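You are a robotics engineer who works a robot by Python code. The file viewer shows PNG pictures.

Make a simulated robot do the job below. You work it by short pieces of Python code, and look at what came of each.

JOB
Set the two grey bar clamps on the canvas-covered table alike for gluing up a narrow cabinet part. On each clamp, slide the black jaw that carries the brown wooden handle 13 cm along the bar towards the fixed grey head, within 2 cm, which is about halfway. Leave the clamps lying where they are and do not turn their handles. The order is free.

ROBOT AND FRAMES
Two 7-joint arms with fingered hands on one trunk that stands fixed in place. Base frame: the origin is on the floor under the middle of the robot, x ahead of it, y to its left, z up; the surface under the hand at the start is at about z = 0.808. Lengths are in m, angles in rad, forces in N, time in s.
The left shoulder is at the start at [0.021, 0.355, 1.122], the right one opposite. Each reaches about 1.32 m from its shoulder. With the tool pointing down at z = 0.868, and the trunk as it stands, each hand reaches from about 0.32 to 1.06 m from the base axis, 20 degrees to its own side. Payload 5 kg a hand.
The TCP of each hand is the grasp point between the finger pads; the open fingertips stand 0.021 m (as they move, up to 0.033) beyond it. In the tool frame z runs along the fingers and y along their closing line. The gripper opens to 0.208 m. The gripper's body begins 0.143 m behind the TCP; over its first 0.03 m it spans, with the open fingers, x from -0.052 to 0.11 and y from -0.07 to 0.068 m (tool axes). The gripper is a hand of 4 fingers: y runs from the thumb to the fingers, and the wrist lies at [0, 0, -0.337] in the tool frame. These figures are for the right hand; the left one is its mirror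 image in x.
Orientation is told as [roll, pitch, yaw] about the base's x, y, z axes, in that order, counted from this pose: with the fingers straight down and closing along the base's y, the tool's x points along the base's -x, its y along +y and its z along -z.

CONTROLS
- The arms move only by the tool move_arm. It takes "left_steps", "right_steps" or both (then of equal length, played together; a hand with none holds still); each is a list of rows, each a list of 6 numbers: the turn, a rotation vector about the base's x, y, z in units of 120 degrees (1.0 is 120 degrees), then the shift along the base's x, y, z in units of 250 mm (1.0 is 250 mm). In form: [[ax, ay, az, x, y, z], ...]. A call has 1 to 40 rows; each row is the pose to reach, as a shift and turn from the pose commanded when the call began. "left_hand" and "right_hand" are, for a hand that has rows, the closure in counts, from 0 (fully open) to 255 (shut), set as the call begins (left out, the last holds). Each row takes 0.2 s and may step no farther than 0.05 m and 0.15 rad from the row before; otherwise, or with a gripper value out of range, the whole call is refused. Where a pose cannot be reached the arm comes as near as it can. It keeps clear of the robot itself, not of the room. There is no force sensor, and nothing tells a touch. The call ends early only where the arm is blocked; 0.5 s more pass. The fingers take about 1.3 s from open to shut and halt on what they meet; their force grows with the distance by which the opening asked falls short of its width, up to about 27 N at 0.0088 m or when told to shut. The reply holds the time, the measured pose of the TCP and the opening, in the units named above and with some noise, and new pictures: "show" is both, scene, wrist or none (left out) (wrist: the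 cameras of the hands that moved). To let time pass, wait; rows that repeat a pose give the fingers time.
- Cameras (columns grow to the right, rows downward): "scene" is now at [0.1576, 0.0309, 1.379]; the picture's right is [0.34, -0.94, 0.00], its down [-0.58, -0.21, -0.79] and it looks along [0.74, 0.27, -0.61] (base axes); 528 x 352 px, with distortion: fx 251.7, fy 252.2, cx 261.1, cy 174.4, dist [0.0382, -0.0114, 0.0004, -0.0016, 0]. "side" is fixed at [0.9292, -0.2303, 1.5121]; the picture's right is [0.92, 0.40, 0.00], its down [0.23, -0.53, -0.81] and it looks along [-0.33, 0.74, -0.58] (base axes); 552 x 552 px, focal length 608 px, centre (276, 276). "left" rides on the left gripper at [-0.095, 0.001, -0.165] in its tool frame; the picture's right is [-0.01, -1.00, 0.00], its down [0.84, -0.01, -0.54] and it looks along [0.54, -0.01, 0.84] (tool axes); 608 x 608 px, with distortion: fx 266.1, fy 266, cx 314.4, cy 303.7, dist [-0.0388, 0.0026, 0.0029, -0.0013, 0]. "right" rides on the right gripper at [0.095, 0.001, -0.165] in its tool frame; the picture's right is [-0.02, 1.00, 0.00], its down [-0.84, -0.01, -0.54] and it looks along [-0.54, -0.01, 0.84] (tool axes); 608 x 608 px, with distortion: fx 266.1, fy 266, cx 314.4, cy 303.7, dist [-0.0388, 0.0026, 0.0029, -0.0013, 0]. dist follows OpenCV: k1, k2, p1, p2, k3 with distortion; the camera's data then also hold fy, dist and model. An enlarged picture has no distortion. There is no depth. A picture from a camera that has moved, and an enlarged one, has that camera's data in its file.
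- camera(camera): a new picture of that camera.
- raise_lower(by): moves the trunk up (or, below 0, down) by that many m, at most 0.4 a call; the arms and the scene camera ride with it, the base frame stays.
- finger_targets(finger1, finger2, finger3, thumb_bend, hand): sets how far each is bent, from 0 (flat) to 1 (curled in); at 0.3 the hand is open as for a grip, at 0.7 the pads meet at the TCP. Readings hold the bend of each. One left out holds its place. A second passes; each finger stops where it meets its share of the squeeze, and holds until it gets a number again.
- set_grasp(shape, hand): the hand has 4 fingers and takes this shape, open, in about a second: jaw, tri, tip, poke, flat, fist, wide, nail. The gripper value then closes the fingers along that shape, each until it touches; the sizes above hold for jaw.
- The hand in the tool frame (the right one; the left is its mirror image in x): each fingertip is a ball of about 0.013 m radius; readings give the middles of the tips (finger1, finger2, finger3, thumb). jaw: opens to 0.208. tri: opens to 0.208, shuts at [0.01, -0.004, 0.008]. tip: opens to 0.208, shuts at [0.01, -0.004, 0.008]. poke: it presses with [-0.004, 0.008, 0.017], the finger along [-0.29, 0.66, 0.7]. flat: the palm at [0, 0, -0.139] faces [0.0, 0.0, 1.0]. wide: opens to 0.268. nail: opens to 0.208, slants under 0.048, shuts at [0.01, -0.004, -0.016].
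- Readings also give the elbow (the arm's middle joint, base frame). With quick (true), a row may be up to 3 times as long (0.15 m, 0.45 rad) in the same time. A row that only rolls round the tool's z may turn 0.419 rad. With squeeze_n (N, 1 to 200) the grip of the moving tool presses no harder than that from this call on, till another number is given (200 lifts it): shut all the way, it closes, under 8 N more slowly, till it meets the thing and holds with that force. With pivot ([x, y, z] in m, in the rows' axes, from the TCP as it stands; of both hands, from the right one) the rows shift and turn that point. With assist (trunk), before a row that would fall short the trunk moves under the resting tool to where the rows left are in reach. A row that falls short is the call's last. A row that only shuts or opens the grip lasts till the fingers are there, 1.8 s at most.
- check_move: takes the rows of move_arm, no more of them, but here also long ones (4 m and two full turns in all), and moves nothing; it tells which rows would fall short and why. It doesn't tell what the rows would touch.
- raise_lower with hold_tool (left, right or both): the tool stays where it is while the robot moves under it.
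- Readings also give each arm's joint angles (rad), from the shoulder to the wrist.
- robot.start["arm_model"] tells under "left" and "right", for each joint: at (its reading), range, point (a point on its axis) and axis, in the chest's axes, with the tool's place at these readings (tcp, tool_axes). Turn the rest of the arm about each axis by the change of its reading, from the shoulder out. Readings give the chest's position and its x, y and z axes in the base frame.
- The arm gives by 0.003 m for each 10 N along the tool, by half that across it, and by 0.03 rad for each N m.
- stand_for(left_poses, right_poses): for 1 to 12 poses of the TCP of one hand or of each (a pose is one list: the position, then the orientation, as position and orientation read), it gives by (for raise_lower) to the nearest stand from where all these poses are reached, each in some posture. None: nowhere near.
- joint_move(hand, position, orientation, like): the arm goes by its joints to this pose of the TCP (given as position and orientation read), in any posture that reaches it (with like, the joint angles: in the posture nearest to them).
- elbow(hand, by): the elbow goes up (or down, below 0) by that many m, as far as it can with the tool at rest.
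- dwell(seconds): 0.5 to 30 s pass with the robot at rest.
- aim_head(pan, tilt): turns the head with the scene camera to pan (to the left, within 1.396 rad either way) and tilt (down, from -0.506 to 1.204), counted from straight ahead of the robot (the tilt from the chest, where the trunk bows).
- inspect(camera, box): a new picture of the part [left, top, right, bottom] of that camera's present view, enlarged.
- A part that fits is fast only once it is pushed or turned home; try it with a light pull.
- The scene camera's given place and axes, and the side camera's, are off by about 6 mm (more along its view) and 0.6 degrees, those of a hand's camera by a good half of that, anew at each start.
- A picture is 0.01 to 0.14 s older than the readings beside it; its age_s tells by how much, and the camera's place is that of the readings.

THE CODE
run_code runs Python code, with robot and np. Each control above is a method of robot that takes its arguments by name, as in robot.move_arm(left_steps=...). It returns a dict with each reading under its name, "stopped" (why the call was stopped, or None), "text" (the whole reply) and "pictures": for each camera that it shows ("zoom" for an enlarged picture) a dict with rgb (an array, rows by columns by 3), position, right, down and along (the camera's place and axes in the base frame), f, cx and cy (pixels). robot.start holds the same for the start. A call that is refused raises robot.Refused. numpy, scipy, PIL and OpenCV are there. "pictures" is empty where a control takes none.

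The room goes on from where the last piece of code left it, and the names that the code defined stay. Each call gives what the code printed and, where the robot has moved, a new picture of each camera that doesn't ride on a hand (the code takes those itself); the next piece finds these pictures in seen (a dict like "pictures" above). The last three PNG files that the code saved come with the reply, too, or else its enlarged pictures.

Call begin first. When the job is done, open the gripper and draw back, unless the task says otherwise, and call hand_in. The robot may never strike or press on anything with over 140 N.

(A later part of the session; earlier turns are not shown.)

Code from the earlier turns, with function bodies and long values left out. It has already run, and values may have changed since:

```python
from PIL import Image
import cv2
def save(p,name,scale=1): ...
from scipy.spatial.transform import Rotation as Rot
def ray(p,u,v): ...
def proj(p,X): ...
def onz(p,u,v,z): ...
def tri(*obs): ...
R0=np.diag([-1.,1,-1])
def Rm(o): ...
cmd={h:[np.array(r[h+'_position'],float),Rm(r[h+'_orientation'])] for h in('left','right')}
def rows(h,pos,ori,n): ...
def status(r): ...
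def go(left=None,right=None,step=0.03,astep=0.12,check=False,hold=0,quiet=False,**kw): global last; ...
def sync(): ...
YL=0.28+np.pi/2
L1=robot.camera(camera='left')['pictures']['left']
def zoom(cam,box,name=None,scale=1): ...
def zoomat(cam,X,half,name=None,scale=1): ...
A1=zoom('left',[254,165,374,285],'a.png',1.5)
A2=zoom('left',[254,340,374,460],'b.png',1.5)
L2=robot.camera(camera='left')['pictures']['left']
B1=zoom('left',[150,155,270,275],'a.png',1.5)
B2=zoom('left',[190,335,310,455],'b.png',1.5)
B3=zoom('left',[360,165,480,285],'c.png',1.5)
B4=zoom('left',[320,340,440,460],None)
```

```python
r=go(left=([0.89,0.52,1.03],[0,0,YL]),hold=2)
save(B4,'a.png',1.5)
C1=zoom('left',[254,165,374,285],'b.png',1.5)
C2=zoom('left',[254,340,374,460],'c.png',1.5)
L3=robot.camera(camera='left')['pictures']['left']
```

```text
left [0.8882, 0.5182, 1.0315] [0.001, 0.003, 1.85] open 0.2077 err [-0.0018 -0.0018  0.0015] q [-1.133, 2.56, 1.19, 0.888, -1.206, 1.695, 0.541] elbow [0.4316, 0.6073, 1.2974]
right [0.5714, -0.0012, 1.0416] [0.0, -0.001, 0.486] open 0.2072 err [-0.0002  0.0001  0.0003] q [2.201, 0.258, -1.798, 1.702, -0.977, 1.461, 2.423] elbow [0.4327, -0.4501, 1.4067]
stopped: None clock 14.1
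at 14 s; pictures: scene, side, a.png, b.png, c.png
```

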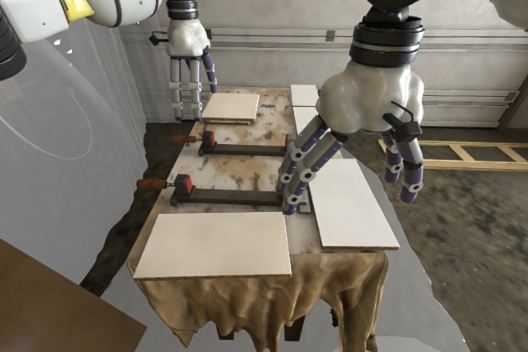

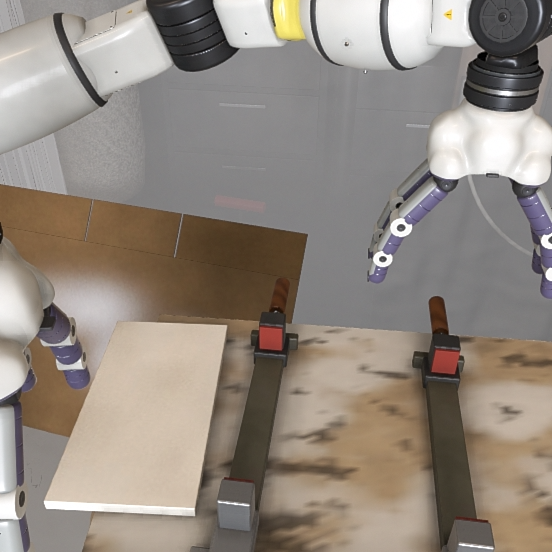

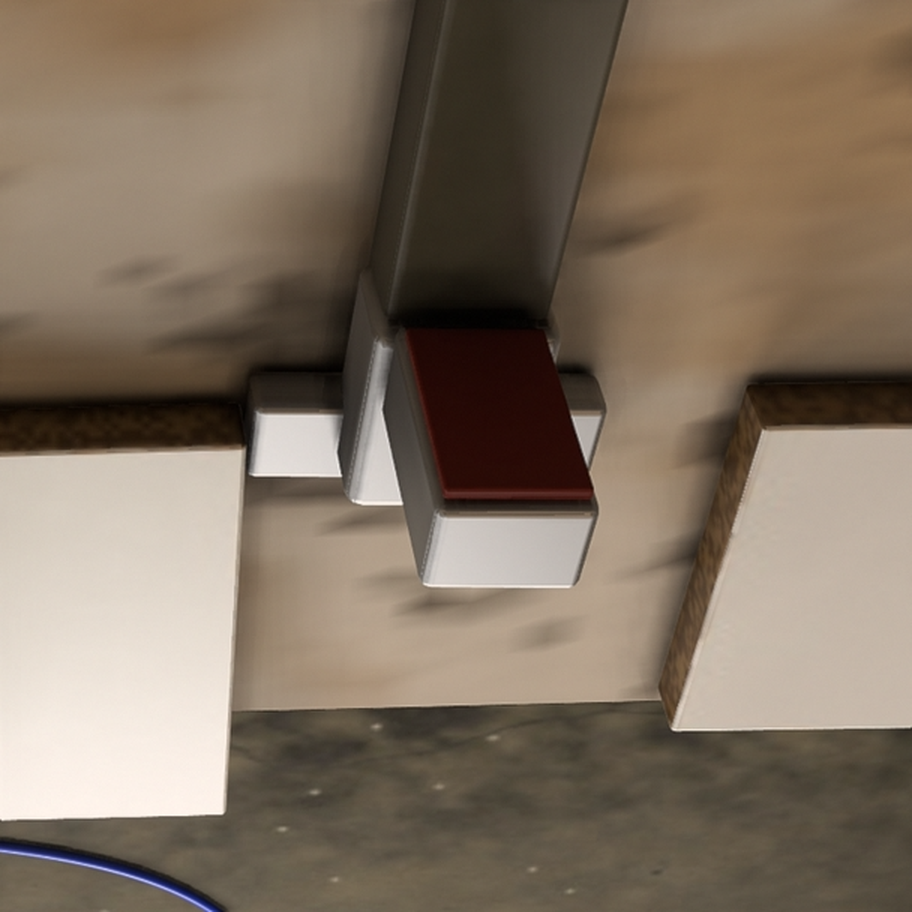

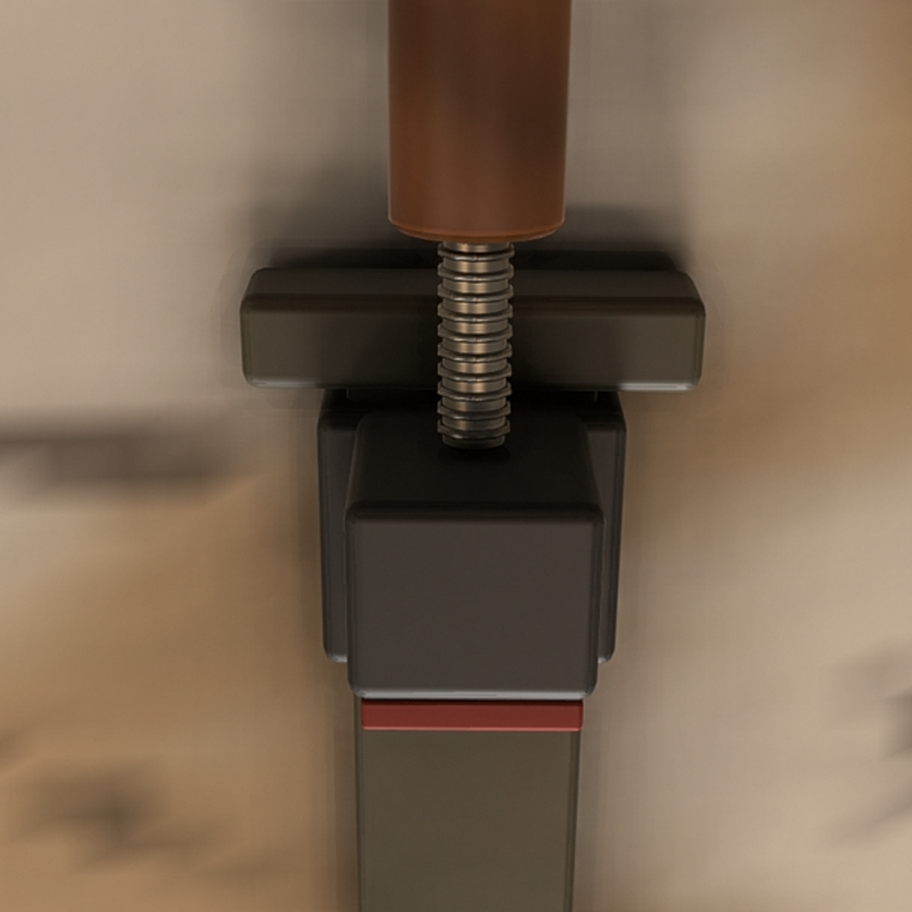

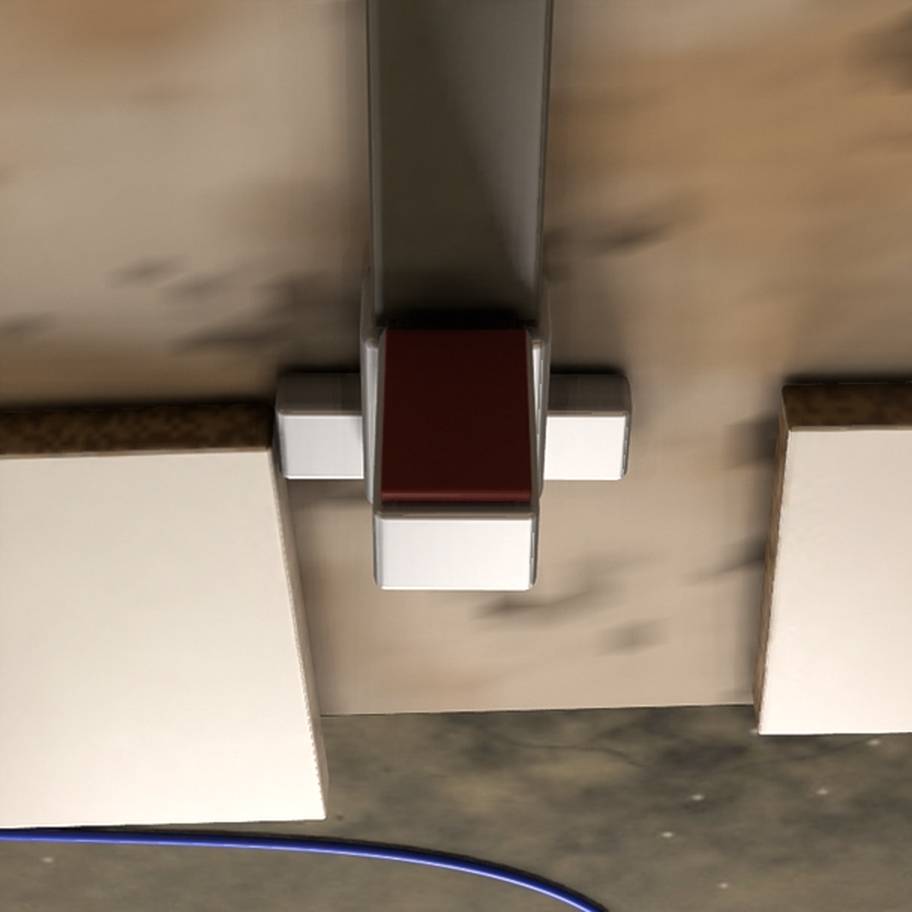

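```python
def T(name,*o,s=1.5):
    X,e=tri(*[(p,u/s,v/s) for p,u,v in o]); print(name,X,e); return X
N={};F={}
N['pl']=T('N pad L',(A1,338,741),(B1,296,701)); N['pr']=T('N pad R',(A1,558,742),(B1,519,702))
N['jbl']=T('N jaw back L',(A1,323,520),(B1,222,470)); N['jbr']=T('N jaw back R',(A1,577,522),(B1,480,472))
N['jfl']=T('N jaw front L',(A1,328,706),(B1,272,665)); N['jfr']=T('N jaw front R',(A1,571,707),(B1,515,667))
N['cfr']=T('N collar front R',(A1,591,672),(B1,652,647))
N['ftr']=T('N foot front R',(A1,678,400),(B1,692,365)); N['ftl']=T('N foot front L',(A1,226,396),(B1,240,358))
N['h0']=T('N handle start',(A1,453,232),(B1,361,177))
N['s0']=T('N screw start',(A1,451,448),(B1,411,404))
N['hpl']=T('N head pad L',(A2,362,503),(B2,286,484)); N['hpr']=T('N head pad R',(A2,513,504),(B2,440,485))
N['hbl']=T('N head back L',(A2,358,597),(B2,300,581)); N['hbr']=T('N head back R',(A2,515,598),(B2,459,582))
N['hfr']=T('N head foot R',(A2,608,487),(B2,635,477))
N['hpb']=T('N head pad bottom R',(A2,507,338),(B2,477,321))
T('board',(A2,223,307),(B2,204,290))
F['pl']=T('F pad L',(C1,362,729),(B3,389,733)); F['pr']=T('F pad R',(C1,581,730),(B3,602,734))
F['jbl']=T('F jaw back L',(C1,347,510),(B3,432,518)); F['jbr']=T('F jaw back R',(C1,601,512),(B3,677,520))
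F['jfl']=T('F jaw front L',(C1,352,695),(B3,394,701)); F['jfr']=T('F jaw front R',(C1,594,696),(B3,627,702))
F['ftl']=T('F foot front L',(C1,247,386),(B3,222,398)); F['ftr']=T('F foot front R',(C1,699,390),(B3,660,401))
F['hpl']=T('F head pad L',(C2,381,494),(B4,444,491)); F['hpr']=T('F head pad R',(C2,532,495),(B4,593,492))
F['hbl']=T('F head back L',(C2,378,588),(B4,424,585)); F['hbr']=T('F head back R',(C2,534,589),(B4,577,587))
for D in(N,F):
    a=(D['pl']+D['pr'])/2;b=(D['hpl']+D['hpr'])/2; d=a-b
    print('gap',np.linalg.norm(d[:2]),'yaw',np.arctan2(-d[0],d[1]),a,b, 'jaw c',(D['jbl']+D['jbr']+D['jfl']+D['jfr'])/4)
```

```text
N pad L [0.6202 0.4197 0.8967] [0.0011, 0.0011]
N pad R [0.6544 0.4299 0.8968] [0.0011, 0.0011]
N jaw back L [0.6085 0.4544 0.8975] [0.001, 0.001]
N jaw back R [0.6455 0.4653 0.8977] [0.0009, 0.0009]
N jaw front L [0.617  0.4257 0.8984] [0.001, 0.001]
N jaw front R [0.654  0.4372 0.8997] [0.0008, 0.0008]
N collar front R [0.6644 0.4255 0.8495] [0.001, 0.001]
N foot front R [0.6634 0.4754 0.8448] [0.001, 0.001]
N foot front L [0.5882 0.4528 0.8421] [0.0014, 0.0014]
N handle start [0.6168 0.495  0.871 ] [0.0011, 0.0011]
N screw start [0.6261 0.4632 0.8704] [0.0011, 0.0011]
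N head pad L [0.6987 0.1515 0.8963] [0.0009, 0.0009]
N head pad R [0.7331 0.1614 0.8962] [0.0009, 0.0009]
N head back L [0.7065 0.12   0.8993] [0.001, 0.001]
N head back R [0.7432 0.1313 0.8996] [0.0009, 0.0009]
N head foot R [0.7857 0.0917 0.8311] [0.001, 0.001]
N head pad bottom R [0.7321 0.1631 0.8486] [0.0009, 0.0009]
board [0.662  0.1366 0.8339] [0.0011, 0.0011]
F pad L [0.8843 0.4806 0.8972] [0.0012, 0.0012]
F pad R [0.9186 0.4906 0.8967] [0.0012, 0.0012]
F jaw back L [0.8725 0.5153 0.8988] [0.0012, 0.0012]
F jaw back R [0.9098 0.5258 0.8975] [0.0012, 0.0012]
F jaw front L [0.8811 0.4868 0.8997] [0.0011, 0.0011]
F jaw front R [0.9185 0.4973 0.8982] [0.0011, 0.0011]
F foot front L [0.8523 0.5136 0.8436] [0.0011, 0.0011]
F foot front R [0.9283 0.5354 0.8414] [0.0012, 0.0012]
F head pad L [0.9633 0.2106 0.8949] [0.0014, 0.0014]
F head pad R [0.998  0.2204 0.8947] [0.0014, 0.0014]
F head back L [0.9714 0.1792 0.8981] [0.0014, 0.0014]
F head back R [1.0087 0.1887 0.8974] [0.0012, 0.0012]
gap 0.2796241808213303 yaw 0.2849313501565597 [0.6373 0.4248 0.8968] [0.7159 0.1564 0.8962] jaw c [0.6312 0.4456 0.8983]
gap 0.28147228993277473 yaw 0.2852294197279213 [0.9014 0.4856 0.897 ] [0.9807 0.2155 0.8948] jaw c [0.8955 0.5063 0.8986]
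at 14 s; pictures: none, as the robot has not moved
```

```python
th=0.285
U=np.array([-np.sin(th),np.cos(th),0]); W=np.array([np.cos(th),np.sin(th),0]); Z=np.array([0,0,1.])
YL=th+np.pi/2; YR=th-np.pi/2
JN=np.array([0.6312,0.4456,0]); JF=np.array([0.8955,0.5063,0])
HN=(N['hbl']+N['hbr'])/2+0.0155*U; HN[2]=0
HF=(F['hbl']+F['hbr'])/2+0.0155*U; HF[2]=0
print(HN,HF)
def ori(yaw,tu=0,tw=0):
    # tu: wrist leans toward -W (rot about U), tw: wrist leans toward -U
    return Rot.from_rotvec(-U*tu)*Rot.from_rotvec(W*tw)*Rm([0,0,yaw])
print((ori(th,0.5,0)).apply([0,0,1]),(ori(th,0,0.5)).apply([0,0,1]))
for nm,H in(('near',HN),('far',HF)):
  for yaw in(th,YR):
    for tu,tw in((0,0),(0,0.4),(0.4,0),(0.4,0.4),(0.7,0),(0.7,0.4),(0,0.8),(1.0,0.2)):
        o=ori(yaw,tu,tw); p=H+Z*0.88
        try:
            t=robot.stand_for(right_poses=[list(p)+list(o.as_euler('xyz'))])['text']
        except Exception as e: t=str(e)
        print(nm,round(yaw,2),tu,tw,t[:150])
```

```text
[0.7205 0.1405 0.    ] [0.9857 0.1988 0.    ]
[-0.4601 -0.1348  0.8776] [ 0.1348 -0.4601  0.8776]
near 0.28 0 0 by: 0.0
near 0.28 0 0.4 by: 0.0
near 0.28 0.4 0 by: 0.0
near 0.28 0.4 0.4 by: 0.0
near 0.28 0.7 0 by: 0.0
near 0.28 0.7 0.4 by: 0.0
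near 0.28 0 0.8 by: 0.0
near 0.28 1.0 0.2 by: 0.0
near -1.29 0 0 by: 0.0
near -1.29 0 0.4 by: 0.0
near -1.29 0.4 0 by: 0.0
near -1.29 0.4 0.4 by: 0.0
near -1.29 0.7 0 by: 0.0
near -1.29 0.7 0.4 by: 0.0
near -1.29 0 0.8 by: 0.0
near -1.29 1.0 0.2 by: 0.0
far 0.28 0 0 by: None
far 0.28 0 0.4 by: None
far 0.28 0.4 0 by: None
far 0.28 0.4 0.4 by: None
far 0.28 0.7 0 by: 0.0
far 0.28 0.7 0.4 by: 0.0
far 0.28 0 0.8 by: None
far 0.28 1.0 0.2 by: 0.0
far -1.29 0 0 by: None
far -1.29 0 0.4 by: None
far -1.29 0.4 0 by: None
far -1.29 0.4 0.4 by: None
far -1.29 0.7 0 by: 0.0
far -1.29 0.7 0.4 by: 0.0
far -1.29 0 0.8 by: None
far -1.29 1.0 0.2 by: 0.0
at 14 s; pictures: scene, side
```

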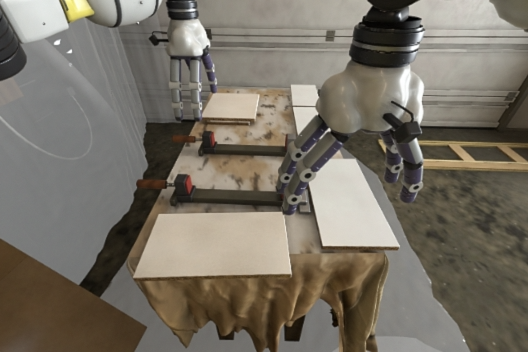

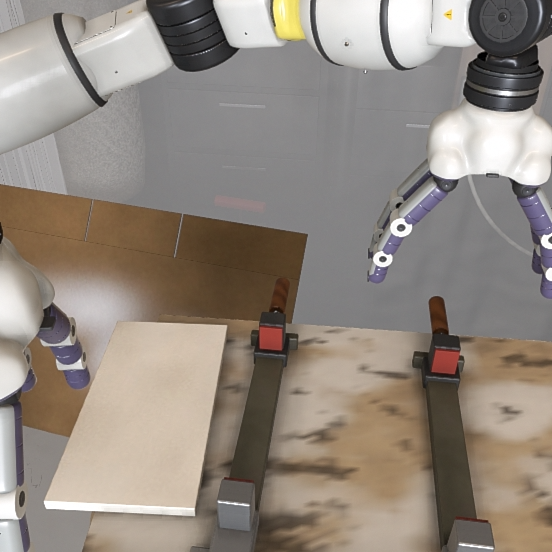

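```python
def chk(h,way,step=0.03):
    allr=[];p0,Q0=cmd[h];pp,QQ=p0,Q0
    for p,o in way:
        Q=o if isinstance(o,Rot) else Rm(o); p=np.array(p)
        n=max(1,int(np.ceil(np.linalg.norm(p-pp)/step)),int(np.ceil((Q*QQ.inv()).magnitude()/0.14)))
        for t in np.arange(1,n+1)/n:
            Qi=Rot.from_rotvec((Q*QQ.inv()).as_rotvec()*t)*QQ; pi=pp+(p-pp)*t
            allr.append(list(np.r_[(Qi*Q0.inv()).as_rotvec()/np.radians(120),(pi-p0)/0.25]))
        pp,QQ=p,Q
    print(len(allr),robot.check_move(**{h+'_steps':allr})['text'])
oL=[0,0,YL]
gF=JF-0.029*U; gN=JN-0.029*U
chk('left',[(gF+Z*0.98,oL),(gF+Z*0.882,oL),(gF+Z*0.882-0.135*U,oL),(gF+Z*0.98-0.135*U,oL)])
chk('left',[(gN+Z*0.98,oL),(gN+Z*0.882,oL),(gN+Z*0.882-0.135*U,oL),(gN+Z*0.98-0.135*U,oL)])
for tu,tw in((0.7,0.3),(0.8,0.3),(0.9,0.3)):
    o=ori(th,tu,tw)
    chk('right',[(np.array([0.75,0.05,1.04]),o),(HF+Z*1.0-0.03*U,o),(HF+Z*0.9-0.03*U,o)])
    chk('right',[(HN+Z*1.0-0.03*U,o),(HN+Z*0.9-0.03*U,o)])
```

```text
16 left hand would fall short: row 2, 3, 4, 5, 6, 7, 8, 9, 10, 11, 12, 13, 14, 15, 16 (row 2: joint 1, 2 at its end (1 is at the shoulder); short by 0.012 m and 0.0 rad; another posture of the arm reaches the last pose; with assist the robot looks for a place from which the rows are in reach)
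left fingertips at the last pose, as now bent (base frame): [[0.821, 0.343, 0.972], [0.837, 0.288, 0.972], [1.062, 0.354, 0.972], [1.046, 0.409, 0.971]]
23 every row is in reach
left fingertips at the last pose, as now bent (base frame): [[0.557, 0.283, 0.972], [0.573, 0.227, 0.972], [0.798, 0.293, 0.972], [0.781, 0.349, 0.971]]
21 every row is in reach
right fingertips at the last pose, as now bent (base frame): [[0.924, 0.27, 0.901], [0.966, 0.282, 0.939], [1.072, 0.08, 0.886], [1.03, 0.068, 0.848]]
11 every row is in reach
right fingertips at the last pose, as now bent (base frame): [[0.659, 0.211, 0.901], [0.701, 0.224, 0.939], [0.807, 0.022, 0.886], [0.764, 0.009, 0.848]]
21 every row is in reach
right fingertips at the last pose, as now bent (base frame): [[0.924, 0.27, 0.897], [0.963, 0.281, 0.939], [1.073, 0.08, 0.891], [1.034, 0.069, 0.849]]
11 every row is in reach
right fingertips at the last pose, as now bent (base frame): [[0.659, 0.211, 0.897], [0.697, 0.223, 0.939], [0.808, 0.022, 0.891], [0.769, 0.011, 0.849]]
21 every row is in reach
right fingertips at the last pose, as now bent (base frame): [[0.924, 0.27, 0.893], [0.959, 0.28, 0.939], [1.074, 0.08, 0.896], [1.039, 0.07, 0.85]]
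11 every row is in reach
right fingertips at the last pose, as now bent (base frame): [[0.659, 0.211, 0.893], [0.694, 0.221, 0.939], [0.809, 0.022, 0.896], [0.774, 0.012, 0.85]]
at 14 s; pictures: scene, side
```

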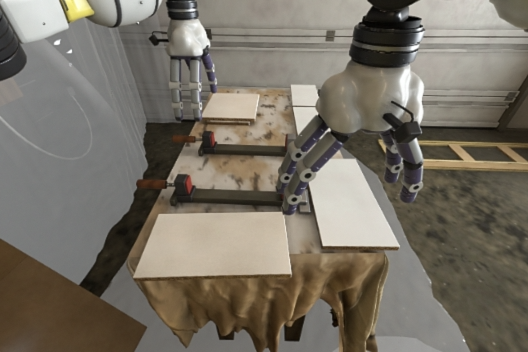

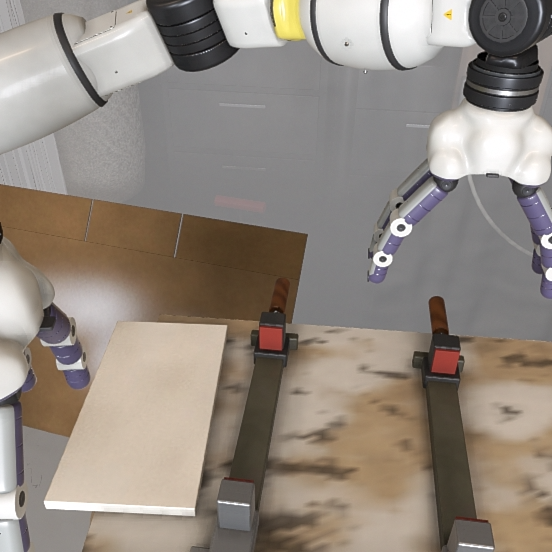

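```python
def cnt(w): return int(round(255*(1-w/0.208)))
oR=ori(th,0.7,0.2); RR=oR.as_matrix()@R0
def rtcp(H,z=0.882): return H+0.003*U+Z*z-RR@np.array([0.029,0,0.008])
print(RR, rtcp(HN), rtcp(HF))
chk('right',[(rtcp(HN)+0.08*Z,oR),(rtcp(HN),oR)])
chk('right',[(np.array([0.75,0.05,1.04]),oR),(rtcp(HF)+0.08*Z,oR),(rtcp(HF),oR)])
r=go(left=(gN+Z*0.97,oL),left_hand=cnt(0.075),hold=2)
```

```text
[[-0.734  -0.3984  0.5501]
 [-0.215   0.9045  0.3682]
 [-0.6442  0.152  -0.7496]] [0.7365 0.1467 0.9067] [1.0017 0.205  0.9067]
11 every row is in reach
right fingertips at the last pose, as now bent (base frame): [[0.673, 0.25, 0.899], [0.715, 0.263, 0.937], [0.809, 0.051, 0.901], [0.766, 0.039, 0.864]]
21 every row is in reach
right fingertips at the last pose, as now bent (base frame): [[0.938, 0.309, 0.899], [0.981, 0.321, 0.937], [1.074, 0.109, 0.901], [1.031, 0.097, 0.864]]
left [0.6391, 0.4166, 0.9717] [-0.004, -0.001, 1.859] open 0.0723 err [-0.0003 -0.0012  0.0017] q [-0.85, 2.239, 1.011, 1.859, -1.162, 1.489, 1.105] elbow [0.2895, 0.7367, 1.3284]
right [0.5715, -0.0014, 1.0413] [0.0, 0.001, 0.486] open 0.2072 err [-0.0001 -0.0001  0.    ] q [2.199, 0.258, -1.798, 1.702, -0.979, 1.459, 2.424] elbow [0.4337, -0.4498, 1.4072]
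stopped: None clock 17.0
at 17 s; pictures: scene, side
```

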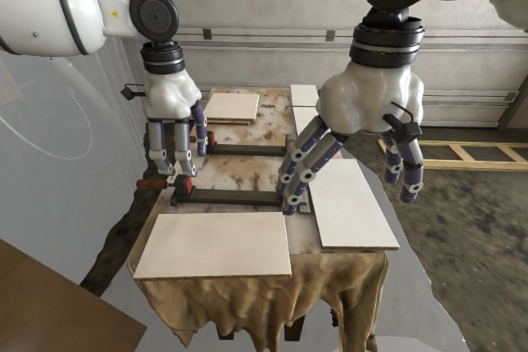

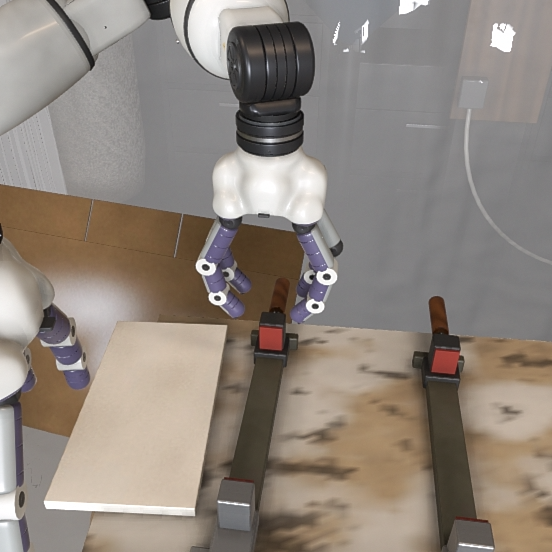

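```python
r=go(right=(rtcp(HN)+0.07*Z,oR),right_hand=cnt(0.07),hold=2)
def box(c,du,dw,z0,z1):
    P=np.array([c+a*du*U+b*dw*W+z*Z for z in(z0,z1) for a,b in((-1,-1),(-1,1),(1,1),(1,-1))])
    E=[(0,1),(1,2),(2,3),(3,0),(4,5),(5,6),(6,7),(7,4),(0,4),(1,5),(2,6),(3,7)]
    return [(P[i],P[j]) for i,j in E]
def overlay(p,segs,name,s=1.5):
    im=cv2.resize(p['rgb'].astype(np.uint8),None,fx=s,fy=s,interpolation=cv2.INTER_CUBIC)
    for a,b in segs:
        q=(proj(p,[a,b])+0.5)*s-0.5
        cv2.line(im,tuple(int(x) for x in q[0]),tuple(int(x) for x in q[1]),(0,255,0),1,cv2.LINE_AA)
    Image.fromarray(im).save(name)
pr=zoom('right',[164,150,464,450]); overlay(pr,box(HN,0.016,0.02,0.85,0.898),'a.png')
pl=zoom('left',[164,150,464,450]); overlay(pl,box(JN,0.016,0.02,0.85,0.898),'b.png')
```

```text
left [0.6392, 0.4177, 0.9694] [-0.004, -0.001, 1.859] open 0.0737 err [-0.0002 -0.0001 -0.0006] q [-0.85, 2.239, 1.011, 1.859, -1.162, 1.487, 1.105] elbow [0.2907, 0.7351, 1.332]
right [0.7346, 0.1479, 0.9757] [0.194, -0.704, 0.291] open 0.0695 err [-0.0019  0.0012 -0.001 ] q [1.984, 0.227, -1.798, 1.826, -1.899, 0.991, 3.002] elbow [0.4857, -0.4357, 1.317]
stopped: None clock 19.7
at 20 s; pictures: scene, side, a.png, b.png
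```

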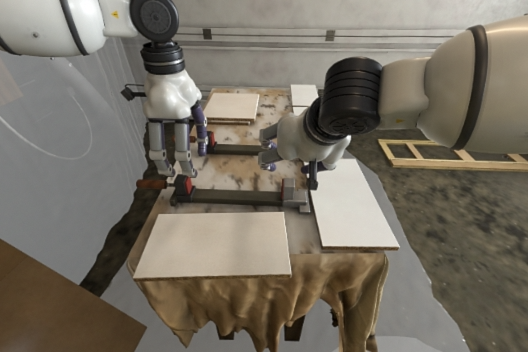

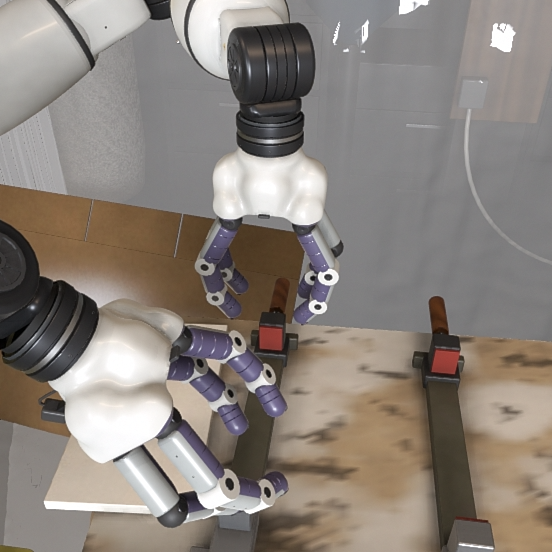

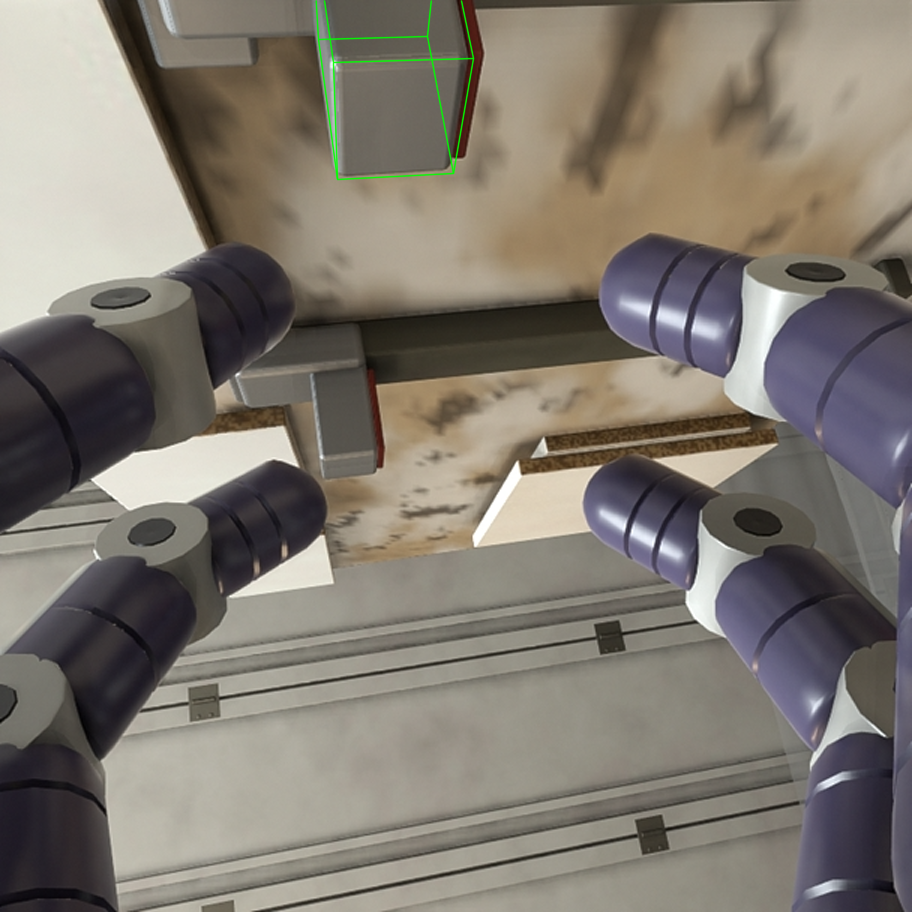

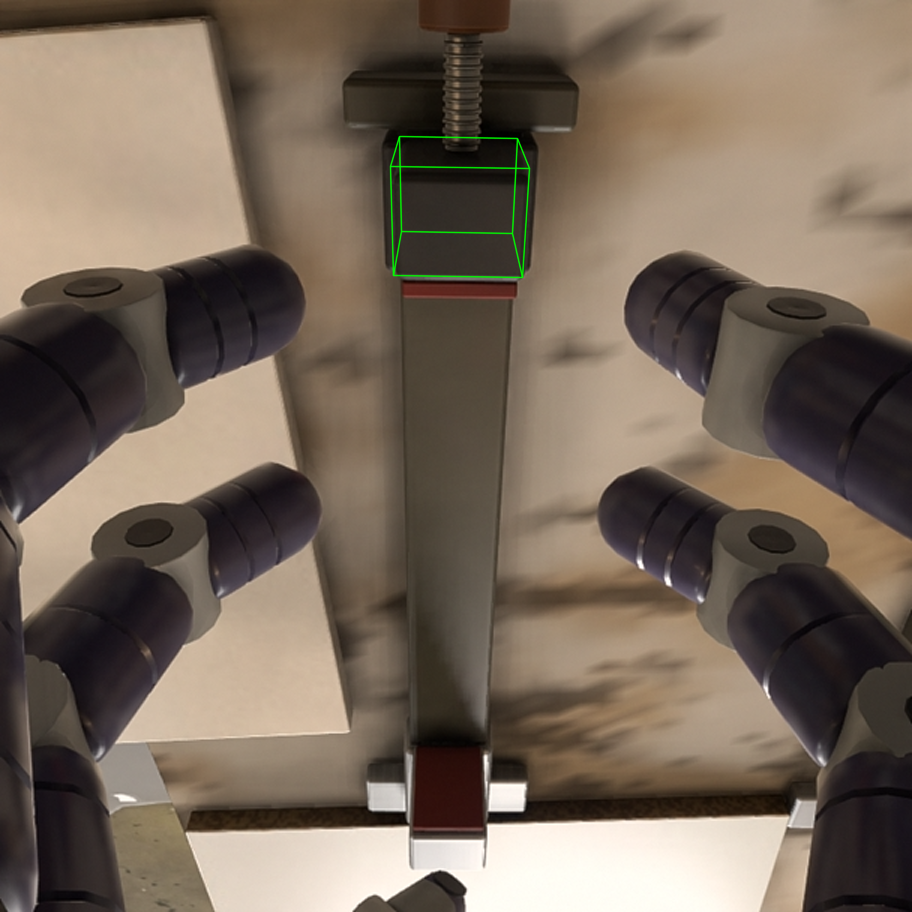

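```python
r=go(left=(gN-0.001*U+Z*0.91,oL),right=(rtcp(HN)+0.02*Z,oR),step=0.015)
r=go(left=(gN-0.001*U+Z*0.882,oL),right=(rtcp(HN),oR),step=0.008,hold=2)
pr=zoom('right',[164,120,464,420]); overlay(pr,box(HN,0.016,0.02,0.85,0.898),'a.png')
pl=zoom('left',[164,120,464,420]); overlay(pl,box(JN,0.016,0.02,0.85,0.898),'b.png')
zoom('side',[150,280,422,552],'c.png',1.5)
```

```text
left [0.6393, 0.4167, 0.9097] [-0.003, -0.001, 1.859] open 0.0737 err [-0.0003 -0.0001 -0.0003] q [-0.88, 2.246, 0.929, 1.895, -1.204, 1.381, 1.117] elbow [0.3002, 0.7329, 1.3222]
right [0.736, 0.1477, 0.925] [0.195, -0.704, 0.291] open 0.0696 err [-0.0005  0.001  -0.0017] q [1.836, 0.241, -1.74, 1.843, -2.035, 1.058, 3.009] elbow [0.5088, -0.4402, 1.2471]
stopped: None clock 21.2
left [0.6411, 0.4167, 0.8817] [-0.004, -0.001, 1.859] open 0.0737 err [ 0.0015 -0.0001 -0.0003] q [-0.897, 2.251, 0.894, 1.909, -1.227, 1.33, 1.124] elbow [0.3063, 0.731, 1.3198]
right [0.7361, 0.1473, 0.9057] [0.194, -0.704, 0.289] open 0.0696 err [-0.0004  0.0006 -0.001 ] q [1.785, 0.243, -1.726, 1.847, -2.084, 1.077, 3.012] elbow [0.5144, -0.4404, 1.2255]
stopped: None clock 22.5
at 22 s; pictures: scene, side, a.png, b.png, c.png
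```

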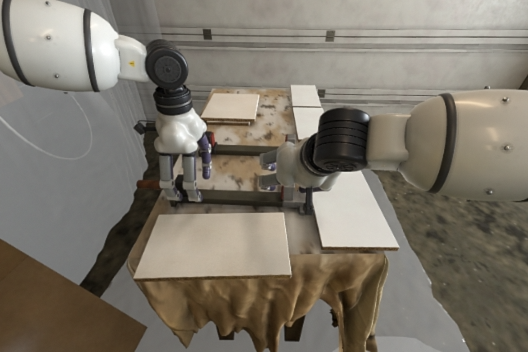

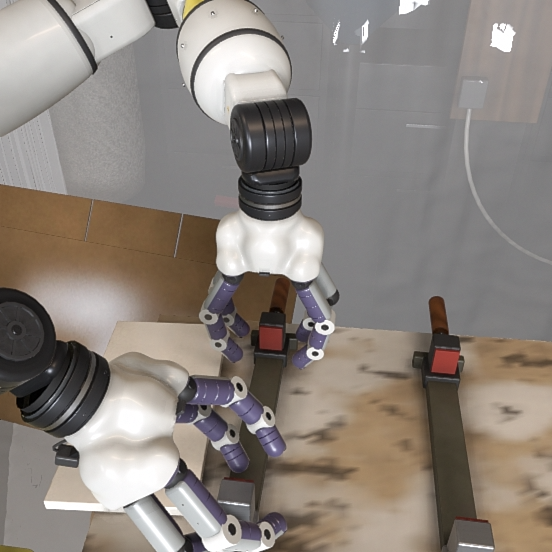

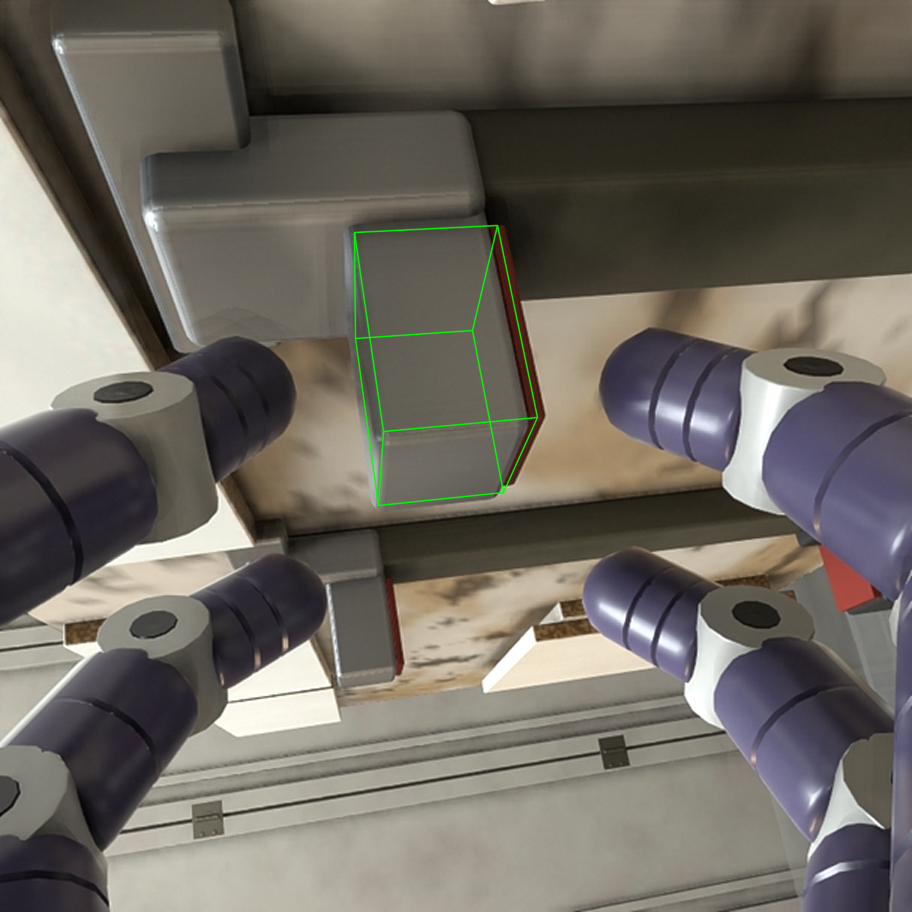

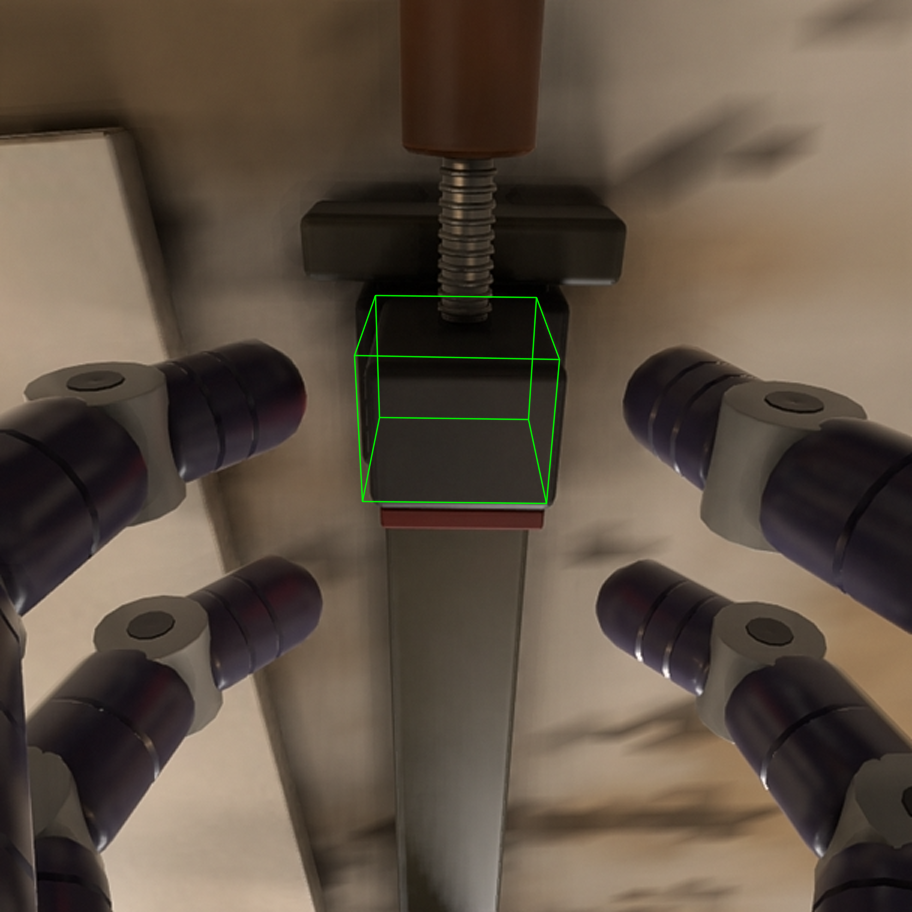

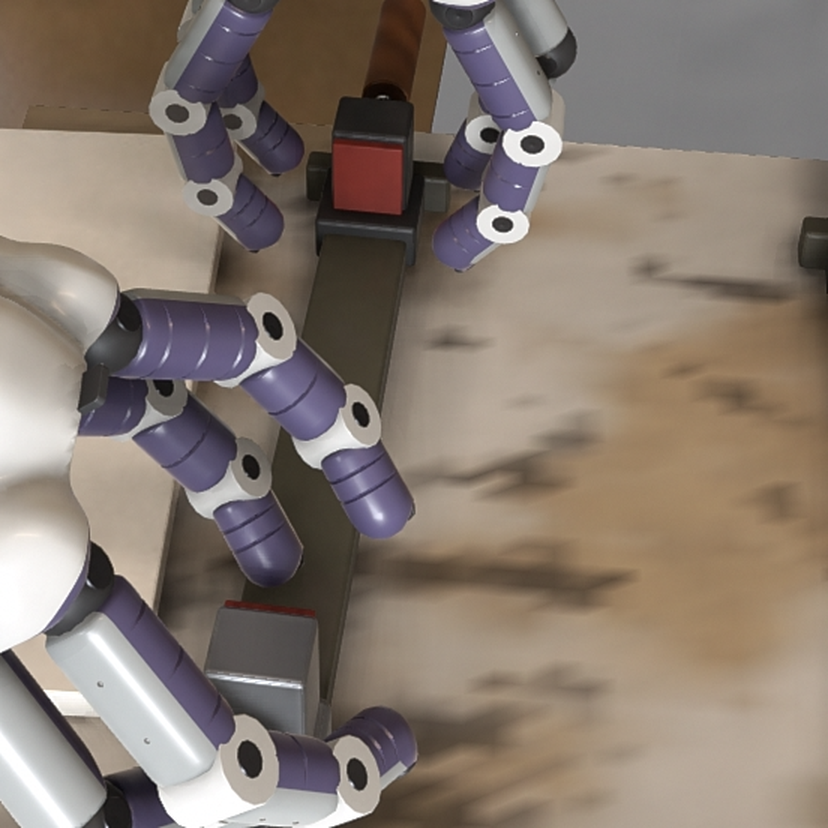

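```python
r=go(right=(None,None),right_hand=cnt(0.024),squeeze_n=14,hold=4); print(r['right_fingertips'],r['right_bend'])
r=go(left=(None,None),left_hand=cnt(0.026),squeeze_n=22,hold=4); print(r['left_fingertips'],r['left_bend'])
pr0=zoom('right',[164,120,464,420]); overlay(pr0,box(HN,0.016,0.02,0.85,0.898),'a.png')
pl0=zoom('left',[164,120,464,420]); overlay(pl0,box(JN,0.016,0.02,0.85,0.898),'b.png')
zoom('side',[150,280,422,552],'c.png',1.5)
```

```text
left [0.641, 0.4166, 0.8819] [-0.004, -0.001, 1.859] open 0.0737 err [ 0.0014 -0.0002 -0.0001] q [-0.895, 2.251, 0.894, 1.909, -1.227, 1.33, 1.124] elbow [0.3018, 0.7306, 1.3201]
right [0.7354, 0.1472, 0.9073] [0.193, -0.706, 0.29] open 0.0315 err [-0.0011  0.0005  0.0006] q [1.785, 0.243, -1.726, 1.847, -2.084, 1.079, 3.012] elbow [0.5144, -0.4404, 1.2255]
stopped: None clock 24.2
[[0.0299, 0.027, 0.007], [-0.0287, 0.0116, 0.0022], [-0.0288, -0.0118, 0.0026], [0.0295, -0.0299, 0.0082]] [0.65, 0.71, 0.71, 0.63]
left [0.6412, 0.4168, 0.8816] [-0.006, 0.001, 1.857] open 0.0297 err [ 0.0016 -0.     -0.0004] q [-0.895, 2.25, 0.894, 1.909, -1.229, 1.33, 1.124] elbow [0.3041, 0.7349, 1.3196]
right [0.7354, 0.1472, 0.9073] [0.195, -0.706, 0.29] open 0.0315 err [-0.0011  0.0005  0.0006] q [1.785, 0.243, -1.726, 1.847, -2.084, 1.079, 3.012] elbow [0.5144, -0.4404, 1.2255]
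stopped: None clock 26.5
[[-0.0294, 0.0308, 0.009], [0.0291, 0.016, 0.0024], [0.029, -0.0155, 0.0038], [-0.029, -0.0291, 0.0086]] [0.63, 0.7, 0.7, 0.64]
at 27 s; pictures: scene, side, a.png, b.png, c.png
```

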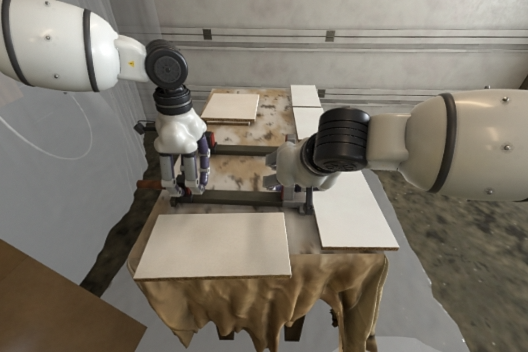

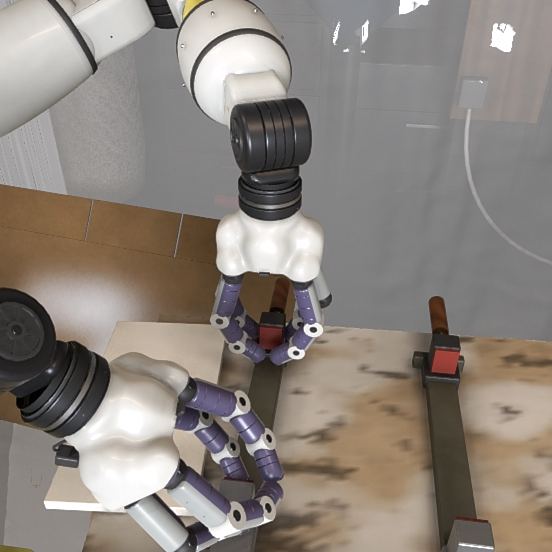

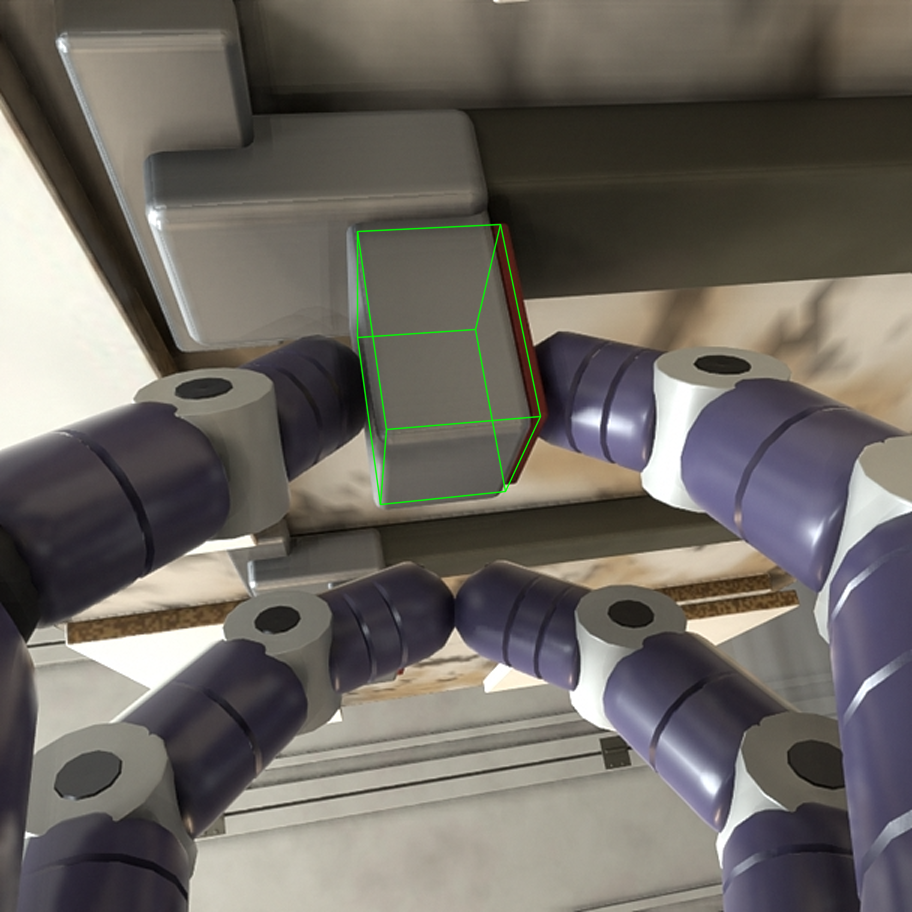

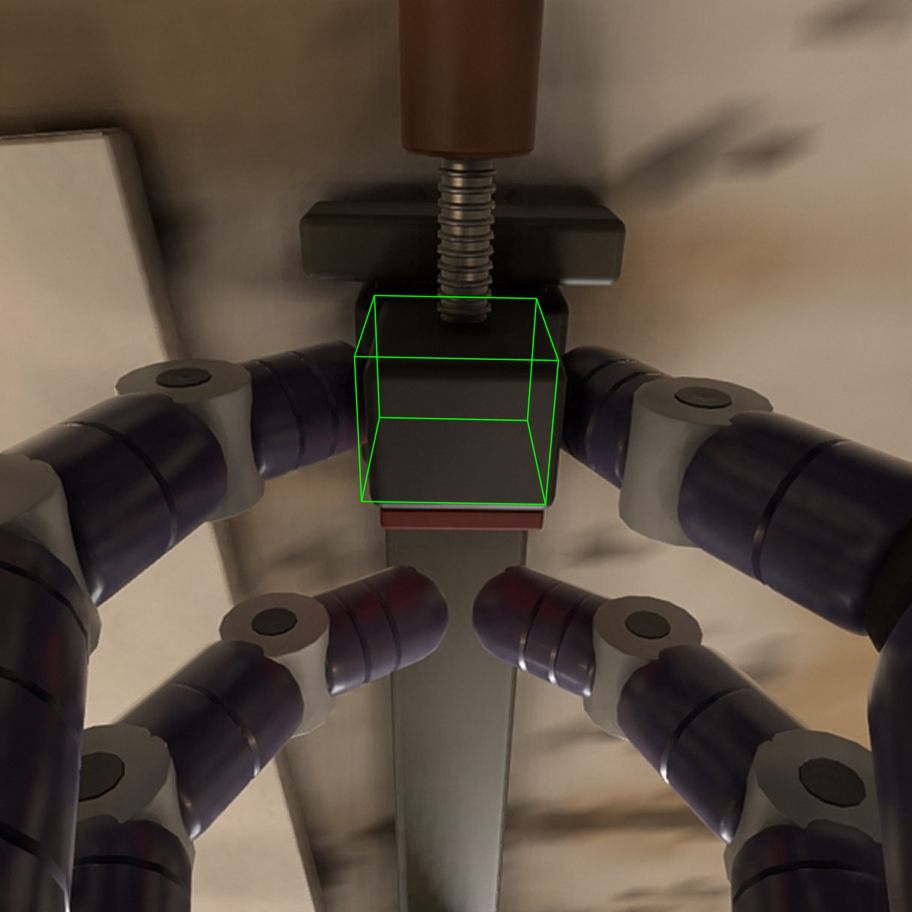

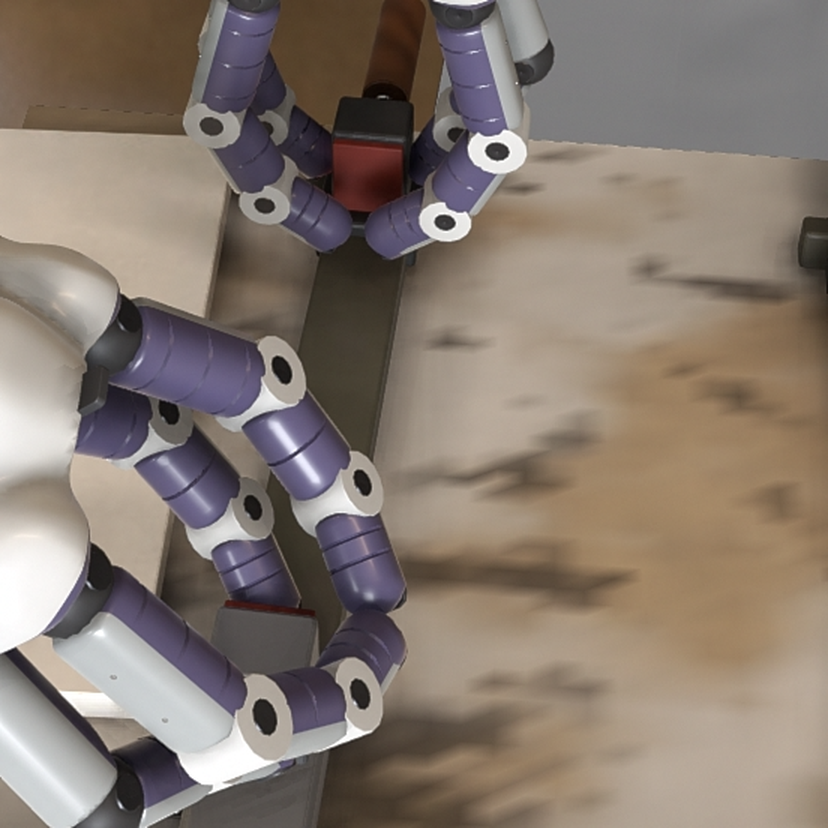

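```python
P0=cmd['left'][0].copy()
r=go(left=(P0-0.01*U,None),step=0.003,hold=1); print(r['left_fingertips'],r['right_fingertips'])
pr=zoom('right',[164,120,464,420]); overlay(pr,box(HN,0.016,0.02,0.85,0.898),'a.png')
pl=zoom('left',[164,120,464,420]); overlay(pl,box(JN-0.01*U,0.016,0.02,0.85,0.898),'b.png')
```

```text
left [0.6425, 0.4073, 0.8831] [-0.006, -0.003, 1.857] open 0.0292 err [0.0001 0.0001 0.0011] q [-0.899, 2.271, 0.895, 1.906, -1.223, 1.323, 1.133] elbow [0.3111, 0.7269, 1.324]
right [0.7354, 0.1472, 0.9073] [0.195, -0.706, 0.29] open 0.0313 err [-0.0011  0.0005  0.0006] q [1.785, 0.243, -1.726, 1.847, -2.084, 1.079, 3.014] elbow [0.5144, -0.4404, 1.2255]
stopped: None clock 27.9
[[-0.0294, 0.0308, 0.009], [0.0288, 0.0144, 0.0047], [0.029, -0.0155, 0.0038], [-0.0302, -0.0283, 0.0091]] [[0.0299, 0.027, 0.007], [-0.0287, 0.0116, 0.0022], [-0.0288, -0.0118, 0.0026], [0.0295, -0.0299, 0.0082]]
at 28 s; pictures: scene, side, a.png, b.png
```

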